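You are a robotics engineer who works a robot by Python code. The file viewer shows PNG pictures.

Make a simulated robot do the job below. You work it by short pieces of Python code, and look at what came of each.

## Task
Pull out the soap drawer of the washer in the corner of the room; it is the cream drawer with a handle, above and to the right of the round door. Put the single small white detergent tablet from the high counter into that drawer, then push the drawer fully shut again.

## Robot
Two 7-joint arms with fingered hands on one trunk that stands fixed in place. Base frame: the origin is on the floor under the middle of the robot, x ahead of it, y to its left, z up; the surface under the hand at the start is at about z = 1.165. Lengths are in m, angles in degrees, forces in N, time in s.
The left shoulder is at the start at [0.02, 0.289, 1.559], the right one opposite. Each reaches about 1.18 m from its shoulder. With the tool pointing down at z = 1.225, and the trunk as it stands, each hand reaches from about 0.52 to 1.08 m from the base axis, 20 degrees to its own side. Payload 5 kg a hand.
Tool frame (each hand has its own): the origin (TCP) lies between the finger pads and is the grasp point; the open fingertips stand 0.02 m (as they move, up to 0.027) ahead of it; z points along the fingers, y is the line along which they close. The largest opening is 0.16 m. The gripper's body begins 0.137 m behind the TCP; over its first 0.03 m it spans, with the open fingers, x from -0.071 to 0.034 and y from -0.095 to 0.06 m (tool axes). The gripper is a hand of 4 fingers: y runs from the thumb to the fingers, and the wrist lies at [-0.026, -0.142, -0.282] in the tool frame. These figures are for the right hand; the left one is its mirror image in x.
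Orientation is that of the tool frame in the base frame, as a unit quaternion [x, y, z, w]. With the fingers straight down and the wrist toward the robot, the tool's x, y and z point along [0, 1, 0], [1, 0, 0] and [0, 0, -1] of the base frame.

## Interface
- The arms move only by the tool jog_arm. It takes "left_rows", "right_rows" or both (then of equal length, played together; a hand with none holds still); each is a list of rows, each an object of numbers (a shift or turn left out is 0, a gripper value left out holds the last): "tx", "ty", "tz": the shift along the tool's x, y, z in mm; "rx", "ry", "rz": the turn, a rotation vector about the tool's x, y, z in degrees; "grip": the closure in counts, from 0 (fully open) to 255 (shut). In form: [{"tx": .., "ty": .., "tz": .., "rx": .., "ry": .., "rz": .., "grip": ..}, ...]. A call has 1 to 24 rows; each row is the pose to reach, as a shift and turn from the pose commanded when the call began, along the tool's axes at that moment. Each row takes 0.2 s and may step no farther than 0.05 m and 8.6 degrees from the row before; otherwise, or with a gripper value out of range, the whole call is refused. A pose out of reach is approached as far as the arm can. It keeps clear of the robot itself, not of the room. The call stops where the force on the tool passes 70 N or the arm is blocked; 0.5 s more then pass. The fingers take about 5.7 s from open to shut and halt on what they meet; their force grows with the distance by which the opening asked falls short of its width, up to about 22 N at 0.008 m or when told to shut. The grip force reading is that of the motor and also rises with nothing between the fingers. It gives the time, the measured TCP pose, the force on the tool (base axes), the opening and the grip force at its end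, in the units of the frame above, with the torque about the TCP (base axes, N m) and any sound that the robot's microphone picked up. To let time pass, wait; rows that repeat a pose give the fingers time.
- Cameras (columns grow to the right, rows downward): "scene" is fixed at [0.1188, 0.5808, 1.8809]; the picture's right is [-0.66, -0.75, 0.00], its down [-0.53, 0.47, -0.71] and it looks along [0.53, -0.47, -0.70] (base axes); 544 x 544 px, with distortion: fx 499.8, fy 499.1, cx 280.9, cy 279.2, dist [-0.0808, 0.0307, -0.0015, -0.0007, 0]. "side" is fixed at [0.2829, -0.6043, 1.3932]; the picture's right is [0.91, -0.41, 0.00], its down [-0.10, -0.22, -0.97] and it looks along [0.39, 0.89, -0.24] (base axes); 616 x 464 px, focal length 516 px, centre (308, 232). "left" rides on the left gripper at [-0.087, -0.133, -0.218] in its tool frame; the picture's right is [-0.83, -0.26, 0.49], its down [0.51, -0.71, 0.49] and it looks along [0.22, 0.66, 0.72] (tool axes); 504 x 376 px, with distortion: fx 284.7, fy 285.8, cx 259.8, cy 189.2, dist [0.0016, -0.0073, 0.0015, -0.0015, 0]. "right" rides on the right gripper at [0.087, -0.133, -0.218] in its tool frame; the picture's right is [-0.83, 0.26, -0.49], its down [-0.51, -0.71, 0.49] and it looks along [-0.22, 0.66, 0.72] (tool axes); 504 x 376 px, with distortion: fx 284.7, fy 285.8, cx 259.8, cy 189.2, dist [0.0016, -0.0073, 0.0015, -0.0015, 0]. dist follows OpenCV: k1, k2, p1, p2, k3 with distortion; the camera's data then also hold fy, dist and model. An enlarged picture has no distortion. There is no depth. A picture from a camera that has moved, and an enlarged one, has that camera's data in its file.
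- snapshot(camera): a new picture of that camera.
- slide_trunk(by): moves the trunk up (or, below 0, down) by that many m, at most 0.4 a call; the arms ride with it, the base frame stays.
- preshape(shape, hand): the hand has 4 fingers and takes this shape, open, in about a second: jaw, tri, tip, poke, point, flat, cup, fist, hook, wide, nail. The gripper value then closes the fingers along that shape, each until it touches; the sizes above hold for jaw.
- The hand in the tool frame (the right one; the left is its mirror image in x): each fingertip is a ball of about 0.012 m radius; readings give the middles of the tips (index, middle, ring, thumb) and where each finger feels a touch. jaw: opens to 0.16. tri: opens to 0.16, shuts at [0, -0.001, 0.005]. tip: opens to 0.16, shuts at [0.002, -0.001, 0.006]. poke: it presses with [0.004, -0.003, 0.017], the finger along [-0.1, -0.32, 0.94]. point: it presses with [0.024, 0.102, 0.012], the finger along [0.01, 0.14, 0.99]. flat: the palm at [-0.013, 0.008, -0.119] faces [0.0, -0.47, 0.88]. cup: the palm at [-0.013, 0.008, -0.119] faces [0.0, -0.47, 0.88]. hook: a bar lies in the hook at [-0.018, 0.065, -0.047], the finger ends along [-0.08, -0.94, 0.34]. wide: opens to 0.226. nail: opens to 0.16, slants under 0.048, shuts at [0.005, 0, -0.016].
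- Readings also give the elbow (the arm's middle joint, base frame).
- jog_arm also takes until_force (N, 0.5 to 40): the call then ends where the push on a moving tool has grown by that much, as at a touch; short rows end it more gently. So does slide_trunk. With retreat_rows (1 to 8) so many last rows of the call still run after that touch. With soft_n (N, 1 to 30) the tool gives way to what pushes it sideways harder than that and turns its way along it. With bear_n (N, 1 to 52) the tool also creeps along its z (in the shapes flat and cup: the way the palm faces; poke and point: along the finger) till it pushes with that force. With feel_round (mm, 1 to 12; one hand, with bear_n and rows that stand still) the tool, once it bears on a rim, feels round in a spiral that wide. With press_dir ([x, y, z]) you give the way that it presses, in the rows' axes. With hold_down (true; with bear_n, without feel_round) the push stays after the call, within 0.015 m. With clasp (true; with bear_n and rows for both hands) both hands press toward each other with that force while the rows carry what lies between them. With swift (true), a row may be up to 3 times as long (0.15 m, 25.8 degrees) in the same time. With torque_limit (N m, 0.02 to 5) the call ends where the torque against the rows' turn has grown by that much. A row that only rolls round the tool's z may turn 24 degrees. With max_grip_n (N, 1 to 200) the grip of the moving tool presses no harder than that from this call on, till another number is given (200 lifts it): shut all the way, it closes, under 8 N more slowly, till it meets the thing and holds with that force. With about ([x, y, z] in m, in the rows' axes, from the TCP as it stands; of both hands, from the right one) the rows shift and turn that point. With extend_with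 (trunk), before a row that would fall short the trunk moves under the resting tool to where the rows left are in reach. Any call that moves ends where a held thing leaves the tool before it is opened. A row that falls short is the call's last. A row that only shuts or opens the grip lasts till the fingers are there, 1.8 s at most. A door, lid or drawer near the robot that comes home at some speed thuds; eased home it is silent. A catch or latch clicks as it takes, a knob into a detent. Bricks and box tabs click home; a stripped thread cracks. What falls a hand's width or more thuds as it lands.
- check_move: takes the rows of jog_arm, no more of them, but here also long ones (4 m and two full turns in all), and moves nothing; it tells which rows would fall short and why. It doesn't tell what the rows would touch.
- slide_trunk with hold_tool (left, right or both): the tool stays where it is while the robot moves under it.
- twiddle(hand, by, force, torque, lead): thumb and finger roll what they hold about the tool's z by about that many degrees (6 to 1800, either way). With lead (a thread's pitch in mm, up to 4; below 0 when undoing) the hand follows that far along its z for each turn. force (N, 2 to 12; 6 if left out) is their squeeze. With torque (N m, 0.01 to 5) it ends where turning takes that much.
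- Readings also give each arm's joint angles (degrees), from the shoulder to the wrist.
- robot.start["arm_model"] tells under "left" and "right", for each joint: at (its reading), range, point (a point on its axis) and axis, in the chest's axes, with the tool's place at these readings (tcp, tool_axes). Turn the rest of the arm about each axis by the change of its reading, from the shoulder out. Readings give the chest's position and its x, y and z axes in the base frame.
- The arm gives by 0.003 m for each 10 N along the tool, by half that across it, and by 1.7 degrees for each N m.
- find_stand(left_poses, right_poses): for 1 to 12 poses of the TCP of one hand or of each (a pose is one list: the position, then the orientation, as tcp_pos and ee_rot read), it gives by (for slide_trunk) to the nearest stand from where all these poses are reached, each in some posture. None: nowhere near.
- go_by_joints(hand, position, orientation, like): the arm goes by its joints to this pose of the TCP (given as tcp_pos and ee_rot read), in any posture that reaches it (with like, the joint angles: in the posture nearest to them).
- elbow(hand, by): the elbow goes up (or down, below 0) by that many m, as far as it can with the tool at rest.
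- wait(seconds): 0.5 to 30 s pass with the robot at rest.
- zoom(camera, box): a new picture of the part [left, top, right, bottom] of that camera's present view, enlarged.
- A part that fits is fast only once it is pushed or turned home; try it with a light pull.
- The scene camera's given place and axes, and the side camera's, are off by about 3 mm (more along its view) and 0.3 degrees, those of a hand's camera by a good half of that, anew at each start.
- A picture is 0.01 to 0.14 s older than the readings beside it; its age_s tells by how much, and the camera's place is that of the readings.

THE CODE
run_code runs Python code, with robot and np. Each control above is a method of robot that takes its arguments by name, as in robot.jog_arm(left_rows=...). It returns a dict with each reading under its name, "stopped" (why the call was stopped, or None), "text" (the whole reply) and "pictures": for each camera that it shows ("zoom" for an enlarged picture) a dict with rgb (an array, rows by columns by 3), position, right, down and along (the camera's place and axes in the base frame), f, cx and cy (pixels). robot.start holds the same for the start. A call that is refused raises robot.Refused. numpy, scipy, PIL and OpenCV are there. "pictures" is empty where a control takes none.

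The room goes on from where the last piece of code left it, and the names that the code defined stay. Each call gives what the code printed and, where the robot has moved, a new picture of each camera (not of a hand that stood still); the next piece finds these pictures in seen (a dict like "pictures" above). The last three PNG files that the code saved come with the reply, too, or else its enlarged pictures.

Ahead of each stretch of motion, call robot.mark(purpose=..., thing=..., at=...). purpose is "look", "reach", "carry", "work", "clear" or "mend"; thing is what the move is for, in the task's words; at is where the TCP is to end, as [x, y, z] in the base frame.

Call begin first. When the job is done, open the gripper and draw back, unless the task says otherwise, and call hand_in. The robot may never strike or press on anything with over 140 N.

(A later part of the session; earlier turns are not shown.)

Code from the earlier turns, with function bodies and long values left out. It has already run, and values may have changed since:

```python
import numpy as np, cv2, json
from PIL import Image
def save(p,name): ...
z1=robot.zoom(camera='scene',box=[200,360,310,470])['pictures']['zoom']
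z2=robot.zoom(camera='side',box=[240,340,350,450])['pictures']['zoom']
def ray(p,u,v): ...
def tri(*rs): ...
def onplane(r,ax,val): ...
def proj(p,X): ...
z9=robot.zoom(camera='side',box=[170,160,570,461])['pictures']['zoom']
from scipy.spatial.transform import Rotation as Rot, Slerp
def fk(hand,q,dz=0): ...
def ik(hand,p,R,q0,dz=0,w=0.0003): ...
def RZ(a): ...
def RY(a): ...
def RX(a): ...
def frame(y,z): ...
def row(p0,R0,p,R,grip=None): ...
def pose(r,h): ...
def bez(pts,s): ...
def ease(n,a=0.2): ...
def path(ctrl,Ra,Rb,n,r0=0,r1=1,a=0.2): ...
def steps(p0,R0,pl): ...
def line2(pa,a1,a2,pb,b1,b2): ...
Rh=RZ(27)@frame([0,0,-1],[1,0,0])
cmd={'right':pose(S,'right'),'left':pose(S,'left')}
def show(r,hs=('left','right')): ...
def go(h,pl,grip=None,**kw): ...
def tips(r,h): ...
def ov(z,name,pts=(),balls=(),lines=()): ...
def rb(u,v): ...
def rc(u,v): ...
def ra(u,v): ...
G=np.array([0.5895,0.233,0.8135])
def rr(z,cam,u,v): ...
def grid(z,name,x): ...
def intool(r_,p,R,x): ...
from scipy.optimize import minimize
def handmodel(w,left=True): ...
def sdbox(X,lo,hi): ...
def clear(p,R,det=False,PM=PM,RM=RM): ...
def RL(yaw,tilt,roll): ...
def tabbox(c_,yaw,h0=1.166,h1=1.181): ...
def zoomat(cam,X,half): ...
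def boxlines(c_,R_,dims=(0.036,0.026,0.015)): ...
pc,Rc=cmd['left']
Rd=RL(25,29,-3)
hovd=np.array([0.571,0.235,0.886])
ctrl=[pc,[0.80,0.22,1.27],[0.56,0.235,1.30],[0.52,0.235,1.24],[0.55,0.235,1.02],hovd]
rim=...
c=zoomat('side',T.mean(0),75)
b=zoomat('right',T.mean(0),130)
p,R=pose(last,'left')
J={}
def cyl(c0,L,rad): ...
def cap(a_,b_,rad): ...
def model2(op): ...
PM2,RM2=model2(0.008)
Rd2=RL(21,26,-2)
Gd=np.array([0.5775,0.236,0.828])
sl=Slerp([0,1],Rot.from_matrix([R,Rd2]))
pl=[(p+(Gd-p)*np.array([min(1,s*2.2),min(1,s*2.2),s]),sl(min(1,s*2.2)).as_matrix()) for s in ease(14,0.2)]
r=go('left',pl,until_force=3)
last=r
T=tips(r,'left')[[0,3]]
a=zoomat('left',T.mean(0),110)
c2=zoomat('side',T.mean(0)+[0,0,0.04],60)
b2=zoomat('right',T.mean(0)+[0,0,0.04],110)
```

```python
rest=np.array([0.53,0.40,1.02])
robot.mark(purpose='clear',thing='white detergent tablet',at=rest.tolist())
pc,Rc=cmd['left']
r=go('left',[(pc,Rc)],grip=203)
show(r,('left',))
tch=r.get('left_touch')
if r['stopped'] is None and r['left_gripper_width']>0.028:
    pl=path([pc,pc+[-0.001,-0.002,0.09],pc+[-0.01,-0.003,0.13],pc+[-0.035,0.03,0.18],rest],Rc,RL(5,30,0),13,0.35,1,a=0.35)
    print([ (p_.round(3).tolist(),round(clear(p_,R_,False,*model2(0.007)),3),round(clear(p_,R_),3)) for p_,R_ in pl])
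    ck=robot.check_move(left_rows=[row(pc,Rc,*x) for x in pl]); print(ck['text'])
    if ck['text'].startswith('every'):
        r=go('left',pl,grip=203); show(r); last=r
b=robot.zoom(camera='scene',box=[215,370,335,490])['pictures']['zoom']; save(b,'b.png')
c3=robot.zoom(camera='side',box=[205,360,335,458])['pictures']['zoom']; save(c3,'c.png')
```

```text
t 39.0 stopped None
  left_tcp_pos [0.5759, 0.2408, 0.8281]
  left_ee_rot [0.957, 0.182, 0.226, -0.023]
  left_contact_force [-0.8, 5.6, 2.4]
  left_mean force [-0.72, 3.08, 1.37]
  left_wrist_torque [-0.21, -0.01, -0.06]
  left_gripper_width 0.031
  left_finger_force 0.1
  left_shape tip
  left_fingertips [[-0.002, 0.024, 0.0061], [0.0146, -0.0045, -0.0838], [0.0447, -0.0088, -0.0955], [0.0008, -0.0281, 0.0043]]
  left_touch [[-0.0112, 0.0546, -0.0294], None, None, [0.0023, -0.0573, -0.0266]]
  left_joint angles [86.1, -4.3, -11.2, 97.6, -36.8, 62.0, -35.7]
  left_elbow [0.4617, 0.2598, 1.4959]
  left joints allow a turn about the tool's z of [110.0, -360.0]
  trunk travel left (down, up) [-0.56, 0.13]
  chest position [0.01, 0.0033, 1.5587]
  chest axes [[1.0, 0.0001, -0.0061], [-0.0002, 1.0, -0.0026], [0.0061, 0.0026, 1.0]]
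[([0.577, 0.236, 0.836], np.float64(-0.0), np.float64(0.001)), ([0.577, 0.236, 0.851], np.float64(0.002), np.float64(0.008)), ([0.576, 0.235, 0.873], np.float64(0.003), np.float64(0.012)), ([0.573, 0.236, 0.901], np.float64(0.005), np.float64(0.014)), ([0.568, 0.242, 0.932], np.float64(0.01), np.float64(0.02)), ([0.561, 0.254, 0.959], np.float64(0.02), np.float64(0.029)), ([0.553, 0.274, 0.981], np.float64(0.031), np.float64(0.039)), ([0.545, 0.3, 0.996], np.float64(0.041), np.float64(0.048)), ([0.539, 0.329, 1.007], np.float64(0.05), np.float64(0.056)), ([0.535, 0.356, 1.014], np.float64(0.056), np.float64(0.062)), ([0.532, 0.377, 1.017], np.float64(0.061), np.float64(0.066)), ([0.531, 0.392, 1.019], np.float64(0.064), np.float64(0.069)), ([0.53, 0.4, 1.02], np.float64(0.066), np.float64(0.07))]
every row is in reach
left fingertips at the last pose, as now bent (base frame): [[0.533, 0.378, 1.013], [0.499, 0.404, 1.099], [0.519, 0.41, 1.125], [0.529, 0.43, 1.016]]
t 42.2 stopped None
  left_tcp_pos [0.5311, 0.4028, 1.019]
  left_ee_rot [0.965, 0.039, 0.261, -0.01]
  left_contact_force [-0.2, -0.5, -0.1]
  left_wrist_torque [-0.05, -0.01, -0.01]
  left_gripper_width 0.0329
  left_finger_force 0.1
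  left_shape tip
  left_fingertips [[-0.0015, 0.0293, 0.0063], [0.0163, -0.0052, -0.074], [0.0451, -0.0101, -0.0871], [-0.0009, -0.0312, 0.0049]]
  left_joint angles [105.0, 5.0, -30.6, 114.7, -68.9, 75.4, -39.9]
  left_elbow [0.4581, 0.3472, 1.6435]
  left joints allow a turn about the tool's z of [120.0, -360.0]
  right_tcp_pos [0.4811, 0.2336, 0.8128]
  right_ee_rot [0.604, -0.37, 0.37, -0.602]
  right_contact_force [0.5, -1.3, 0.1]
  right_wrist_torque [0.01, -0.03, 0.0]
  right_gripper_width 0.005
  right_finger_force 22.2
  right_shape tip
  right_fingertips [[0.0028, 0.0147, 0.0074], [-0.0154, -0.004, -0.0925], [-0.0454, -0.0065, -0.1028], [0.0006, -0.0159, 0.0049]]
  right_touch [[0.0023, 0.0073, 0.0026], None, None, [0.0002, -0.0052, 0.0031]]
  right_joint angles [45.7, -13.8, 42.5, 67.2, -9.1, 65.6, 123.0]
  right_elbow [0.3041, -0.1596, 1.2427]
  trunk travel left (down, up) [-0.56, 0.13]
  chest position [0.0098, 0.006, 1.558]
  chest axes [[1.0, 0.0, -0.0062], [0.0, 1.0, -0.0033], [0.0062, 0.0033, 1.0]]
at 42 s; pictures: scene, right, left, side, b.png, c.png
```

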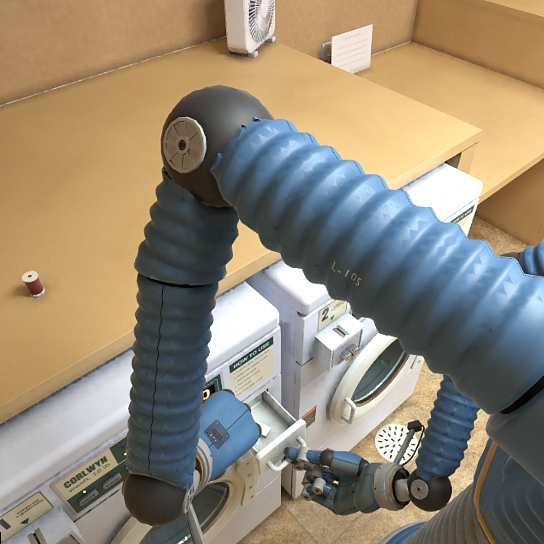

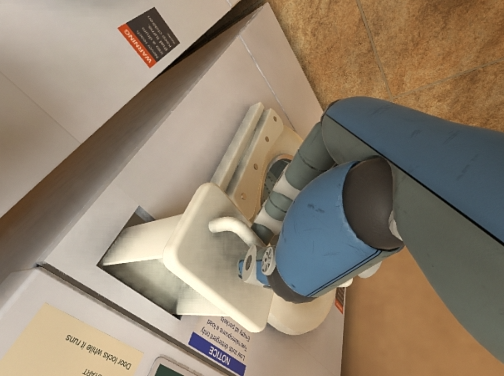

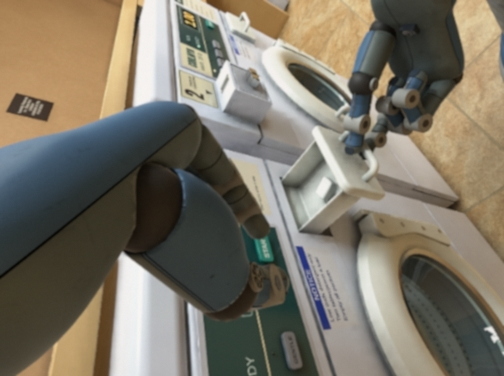

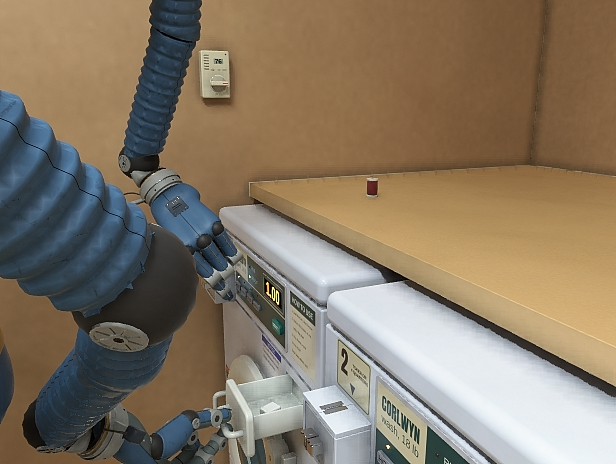

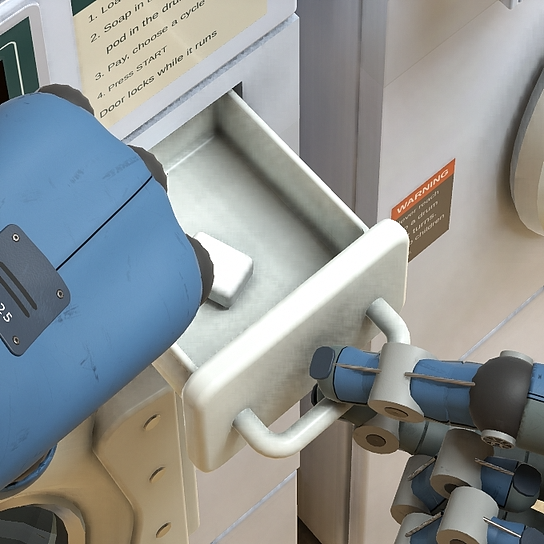

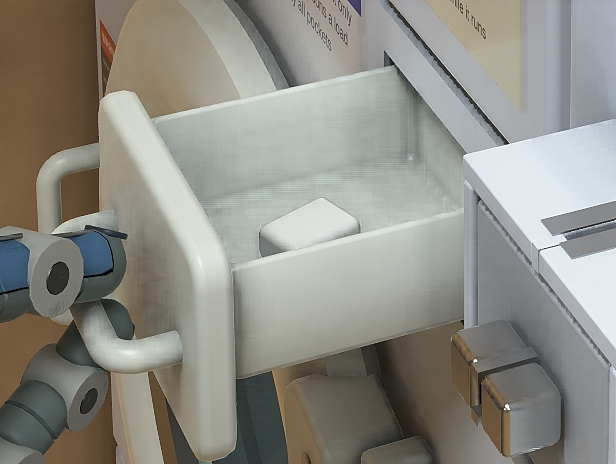

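```python
robot.mark(purpose='work',thing='push the soap drawer shut',at=G.tolist())
xs=list(np.linspace(-0.104,-0.004,19))+[-0.001,0.0015,0.0035,0.005,0.0065]
r=go('right',[(G+[d,0,0],Rh) for d in xs],until_force=9)
show(r,('right',)); print(r['text'][-300:]); last=r
n1=robot.zoom(camera='scene',box=[200,360,310,470])['pictures']['zoom']
n2=robot.zoom(camera='side',box=[240,340,350,450])['pictures']['zoom']
Image.fromarray(np.hstack([z2['rgb'],n2['rgb']])).save('c.png')
Image.fromarray(np.hstack([z1['rgb'],n1['rgb']])).save('b.png')
a=zoomat('left',[0.61,0.234,0.83],70); save(a,'a.png')
```

```text
t 47.7 stopped None
  right_tcp_pos [0.5941, 0.2349, 0.8127]
  right_ee_rot [0.604, -0.371, 0.368, -0.602]
  right_contact_force [-4.9, -0.6, 1.3]
  right_wrist_torque [0.0, 0.19, 0.0]
  right_gripper_width 0.0075
  right_finger_force 22.2
  right_shape tip
  right_fingertips [[0.0045, 0.0117, 0.005], [-0.0154, -0.004, -0.0925], [-0.0454, -0.0065, -0.1028], [0.0028, -0.0146, 0.0045]]
  right_touch [[0.0046, 0.0082, 0.0075], None, None, [0.0008, -0.0057, 0.0005]]
  right_joint angles [49.2, -14.0, 44.8, 56.3, -7.2, 51.9, 122.3]
  right_elbow [0.3279, -0.1549, 1.264]
  right joints allow a turn about the tool's z of [40.0, -10.0]
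  trunk travel left (down, up) [-0.56, 0.13]
  chest position [0.0101, 0.006, 1.558]
  chest axes [[1.0, 0.0, -0.0064], [-0.0001, 1.0, -0.0033], [0.0064, 0.0033, 1.0]]
  heard thud
.3, -7.2, 51.9, 122.3]
right_elbow: [0.3279, -0.1549, 1.264]
right joints allow a turn about the tool's z of: [40.0, -10.0]
trunk travel left (down, up): [-0.56, 0.13]
chest position: [0.0101, 0.006, 1.558]
chest axes: [[1.0, 0.0, -0.0064], [-0.0001, 1.0, -0.0033], [0.0064, 0.0033, 1.0]]
heard: thud
at 48 s; pictures: scene, right, side, c.png, b.png, a.png
```

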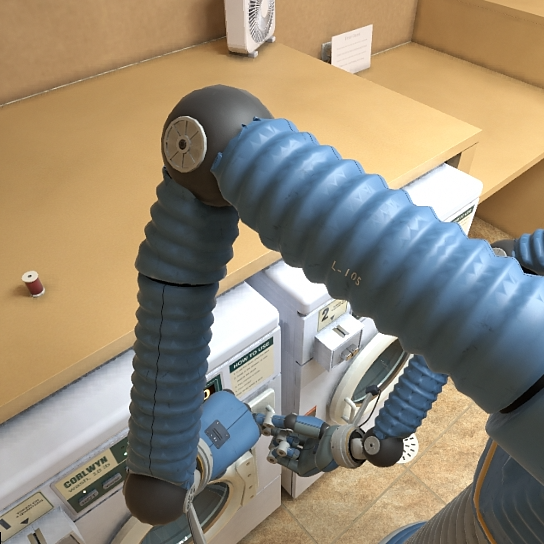

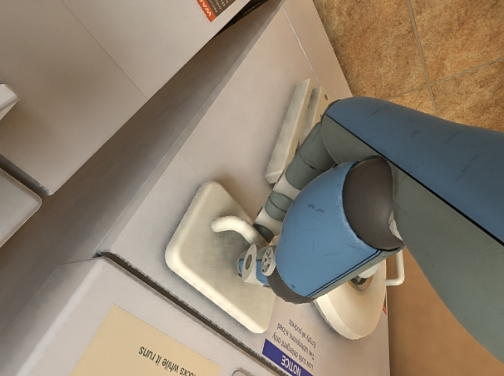

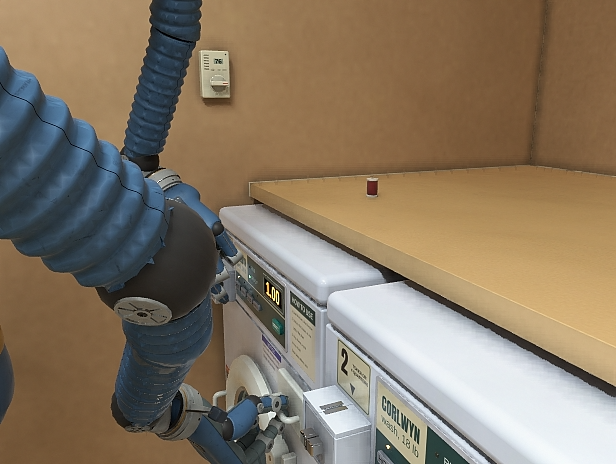

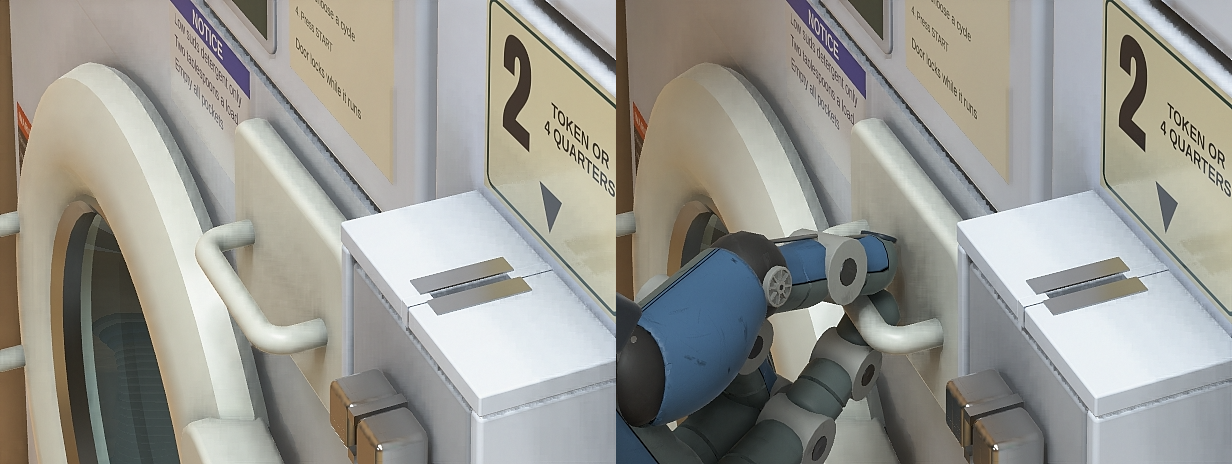

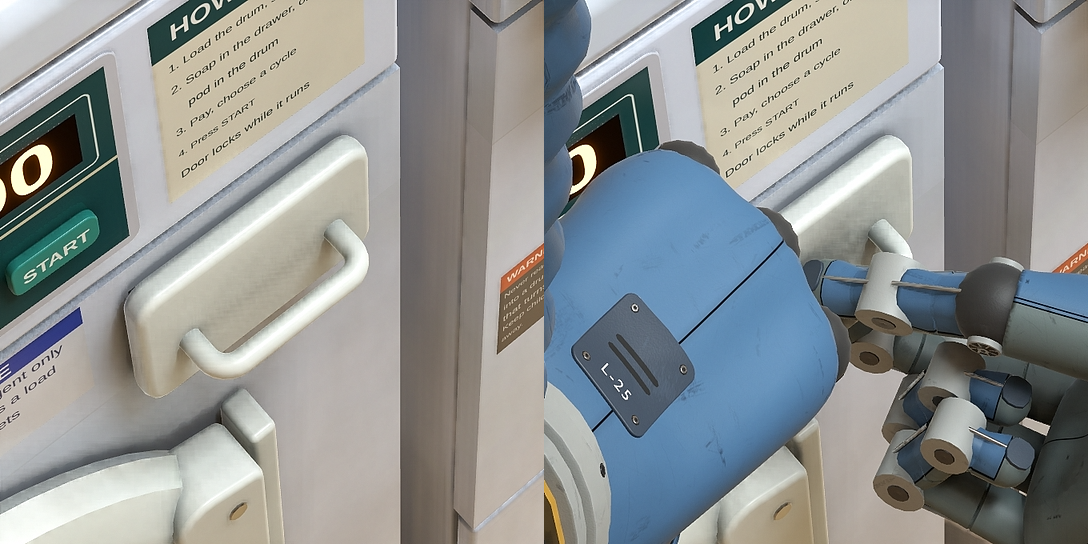

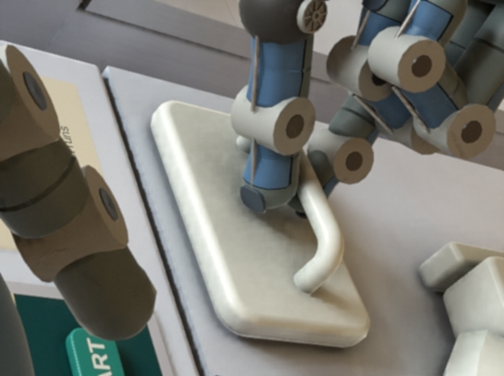

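```python
pc,Rc=cmd['right']
endp=np.array([0.475,0.15,0.85])
robot.mark(purpose='clear',thing='handle of the soap drawer',at=endp.tolist())
pl=path([pc,pc-Rh[:,2]*0.08,endp],Rc,Rc,8,a=0.35)
ck=robot.check_move(right_rows=[row(pc,Rc,*x) for x in pl]); print(ck['text'])
r=go('right',[(pc,Rc)],grip=190); show(r,('right',))
if r['right_gripper_width']>0.028 and ck['text'].startswith('every'):
    r=go('right',pl,grip=list(np.linspace(185,140,8))); show(r); last=r
n1=robot.zoom(camera='scene',box=[200,360,310,470])['pictures']['zoom']
n2=robot.zoom(camera='side',box=[240,340,350,450])['pictures']['zoom']
Image.fromarray(np.hstack([z2['rgb'],n2['rgb']])).save('c.png')
g0=cv2.cvtColor(z2['rgb'],cv2.COLOR_RGB2GRAY); g1=cv2.cvtColor(n2['rgb'],cv2.COLOR_RGB2GRAY)
m=cv2.matchTemplate(g1[295:370,240:345],g0[305:360,250:335],cv2.TM_CCOEFF_NORMED); print('handle shift px',np.array(cv2.minMaxLoc(m)[3])-10)
n3=robot.zoom(camera='side',box=[170,160,570,461])['pictures']['zoom']
Image.fromarray(np.hstack([z9['rgb'],n3['rgb']])).save('b.png')
a=robot.snapshot(camera='left')['pictures']['left']; save(a,'a.png')
```

```text
every row is in reach
right fingertips at the last pose, as now bent (base frame): [[0.481, 0.148, 0.838], [0.385, 0.122, 0.854], [0.363, 0.143, 0.856], [0.479, 0.15, 0.865]]
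t 50.3 stopped None
  right_tcp_pos [0.5937, 0.2345, 0.8129]
  right_ee_rot [0.602, -0.37, 0.37, -0.602]
  right_contact_force [-0.1, -1.0, 0.9]
  right_mean force [-0.75, -0.01, -0.34]
  right_wrist_torque [0.01, 0.02, -0.01]
  right_gripper_width 0.0414
  right_finger_force 0.2
  right_shape tip
  right_fingertips [[0.0012, 0.0341, 0.0075], [-0.0147, -0.0056, -0.0744], [-0.045, -0.0117, -0.0876], [0.0005, -0.0339, 0.0035]]
  right_joint angles [49.1, -14.0, 44.8, 56.3, -7.3, 52.2, 122.3]
  right_elbow [0.3265, -0.1568, 1.2594]
  right joints allow a turn about the tool's z of [40.0, -10.0]
  trunk travel left (down, up) [-0.561, 0.129]
  chest position [0.0108, 0.005, 1.5586]
  chest axes [[1.0, 0.0, -0.0066], [0.0, 1.0, -0.0033], [0.0066, 0.0033, 1.0]]
t 52.6 stopped None
  left_tcp_pos [0.531, 0.4028, 1.0189]
  left_ee_rot [0.964, 0.04, 0.261, -0.011]
  left_contact_force [-0.7, 1.4, 0.3]
  left_wrist_torque [0.0, 0.02, 0.0]
  left_gripper_width 0.0345
  left_finger_force 0.0
  left_shape tip
  left_fingertips [[-0.0118, 0.0288, 0.007], [0.0238, -0.0059, -0.0743], [0.0451, -0.0101, -0.0871], [-0.0004, -0.03, 0.0048]]
  left_joint angles [104.9, 5.0, -30.6, 114.7, -68.7, 75.3, -39.9]
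  left_elbow [0.4556, 0.3467, 1.6453]
  right_tcp_pos [0.4756, 0.1468, 0.8501]
  right_ee_rot [0.603, -0.37, 0.37, -0.601]
  right_contact_force [0.4, -0.8, 0.0]
  right_wrist_torque [0.02, -0.04, -0.03]
  right_gripper_width 0.068
  right_finger_force 0.1
  right_shape tip
  right_fingertips [[0.0005, 0.0482, 0.0055], [-0.0147, -0.0056, -0.0744], [-0.045, -0.0117, -0.0876], [-0.0002, -0.0498, 0.0041]]
  right_joint angles [51.7, -3.5, 42.5, 85.4, -12.4, 72.6, 123.4]
  right_elbow [0.3518, -0.2389, 1.2627]
  right joints allow a turn about the tool's z of [50.0, -40.0]
  trunk travel left (down, up) [-0.561, 0.129]
  chest position [0.0108, 0.0042, 1.5585]
  chest axes [[1.0, 0.0, -0.0061], [0.0, 1.0, -0.0027], [0.0061, 0.0027, 1.0]]
handle shift px [0 0]
at 53 s; pictures: scene, right, side, c.png, b.png, a.png
```

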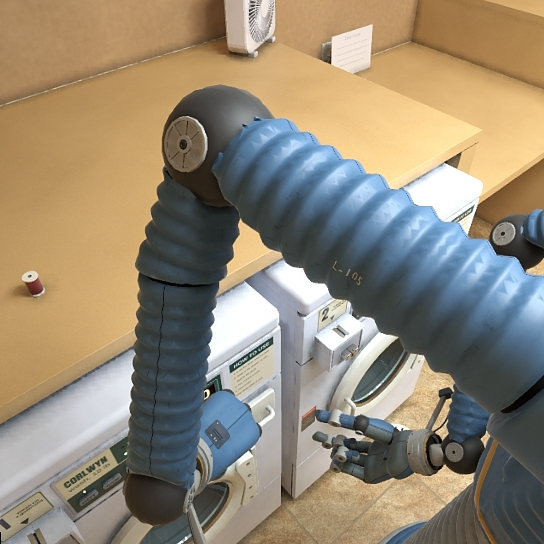

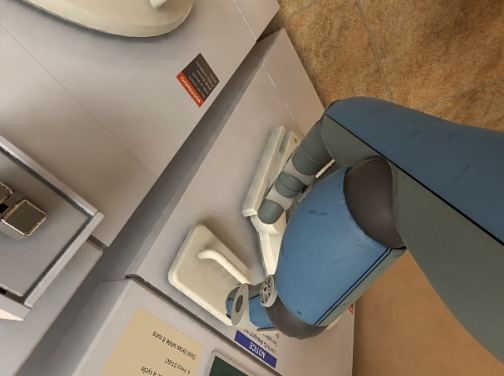

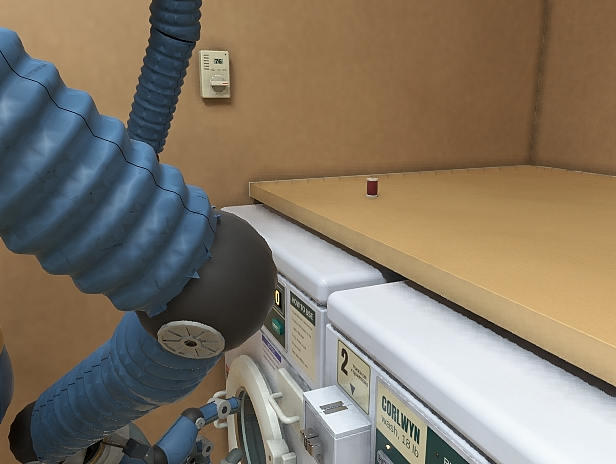

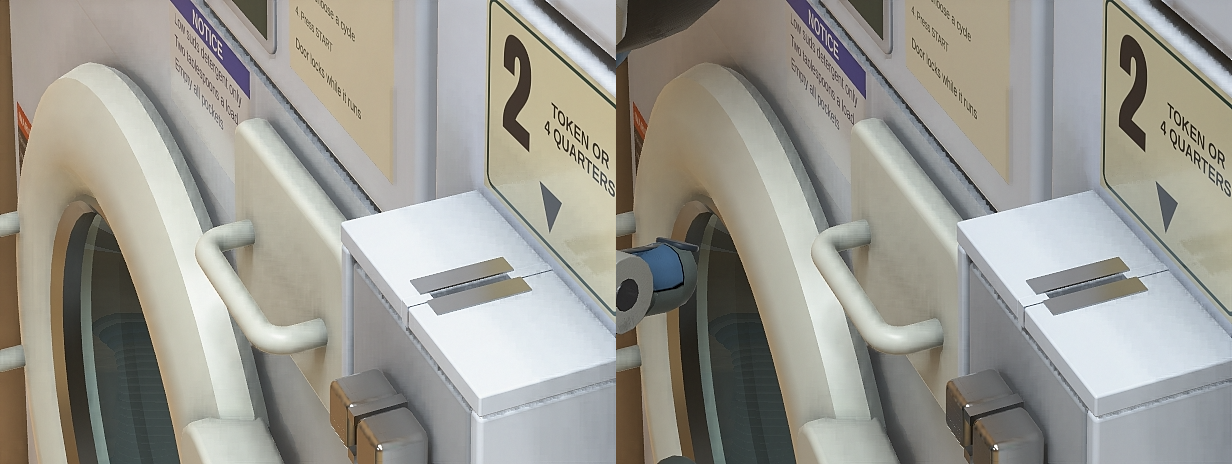

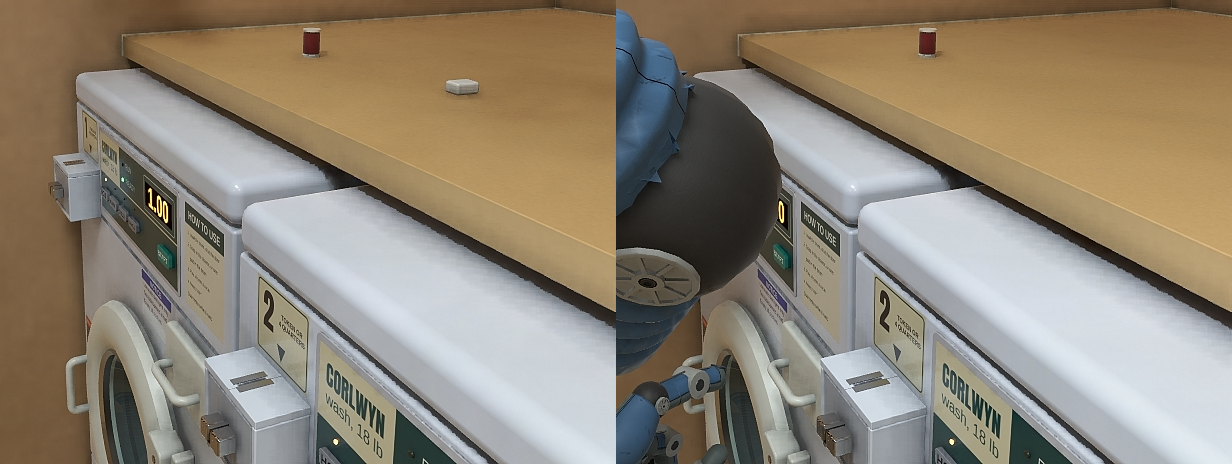

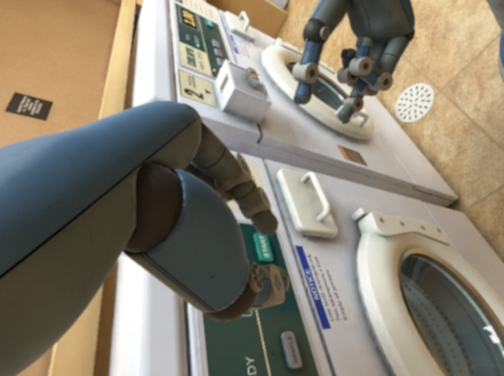

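Request:
hand_in()

```text
Handed in.
```

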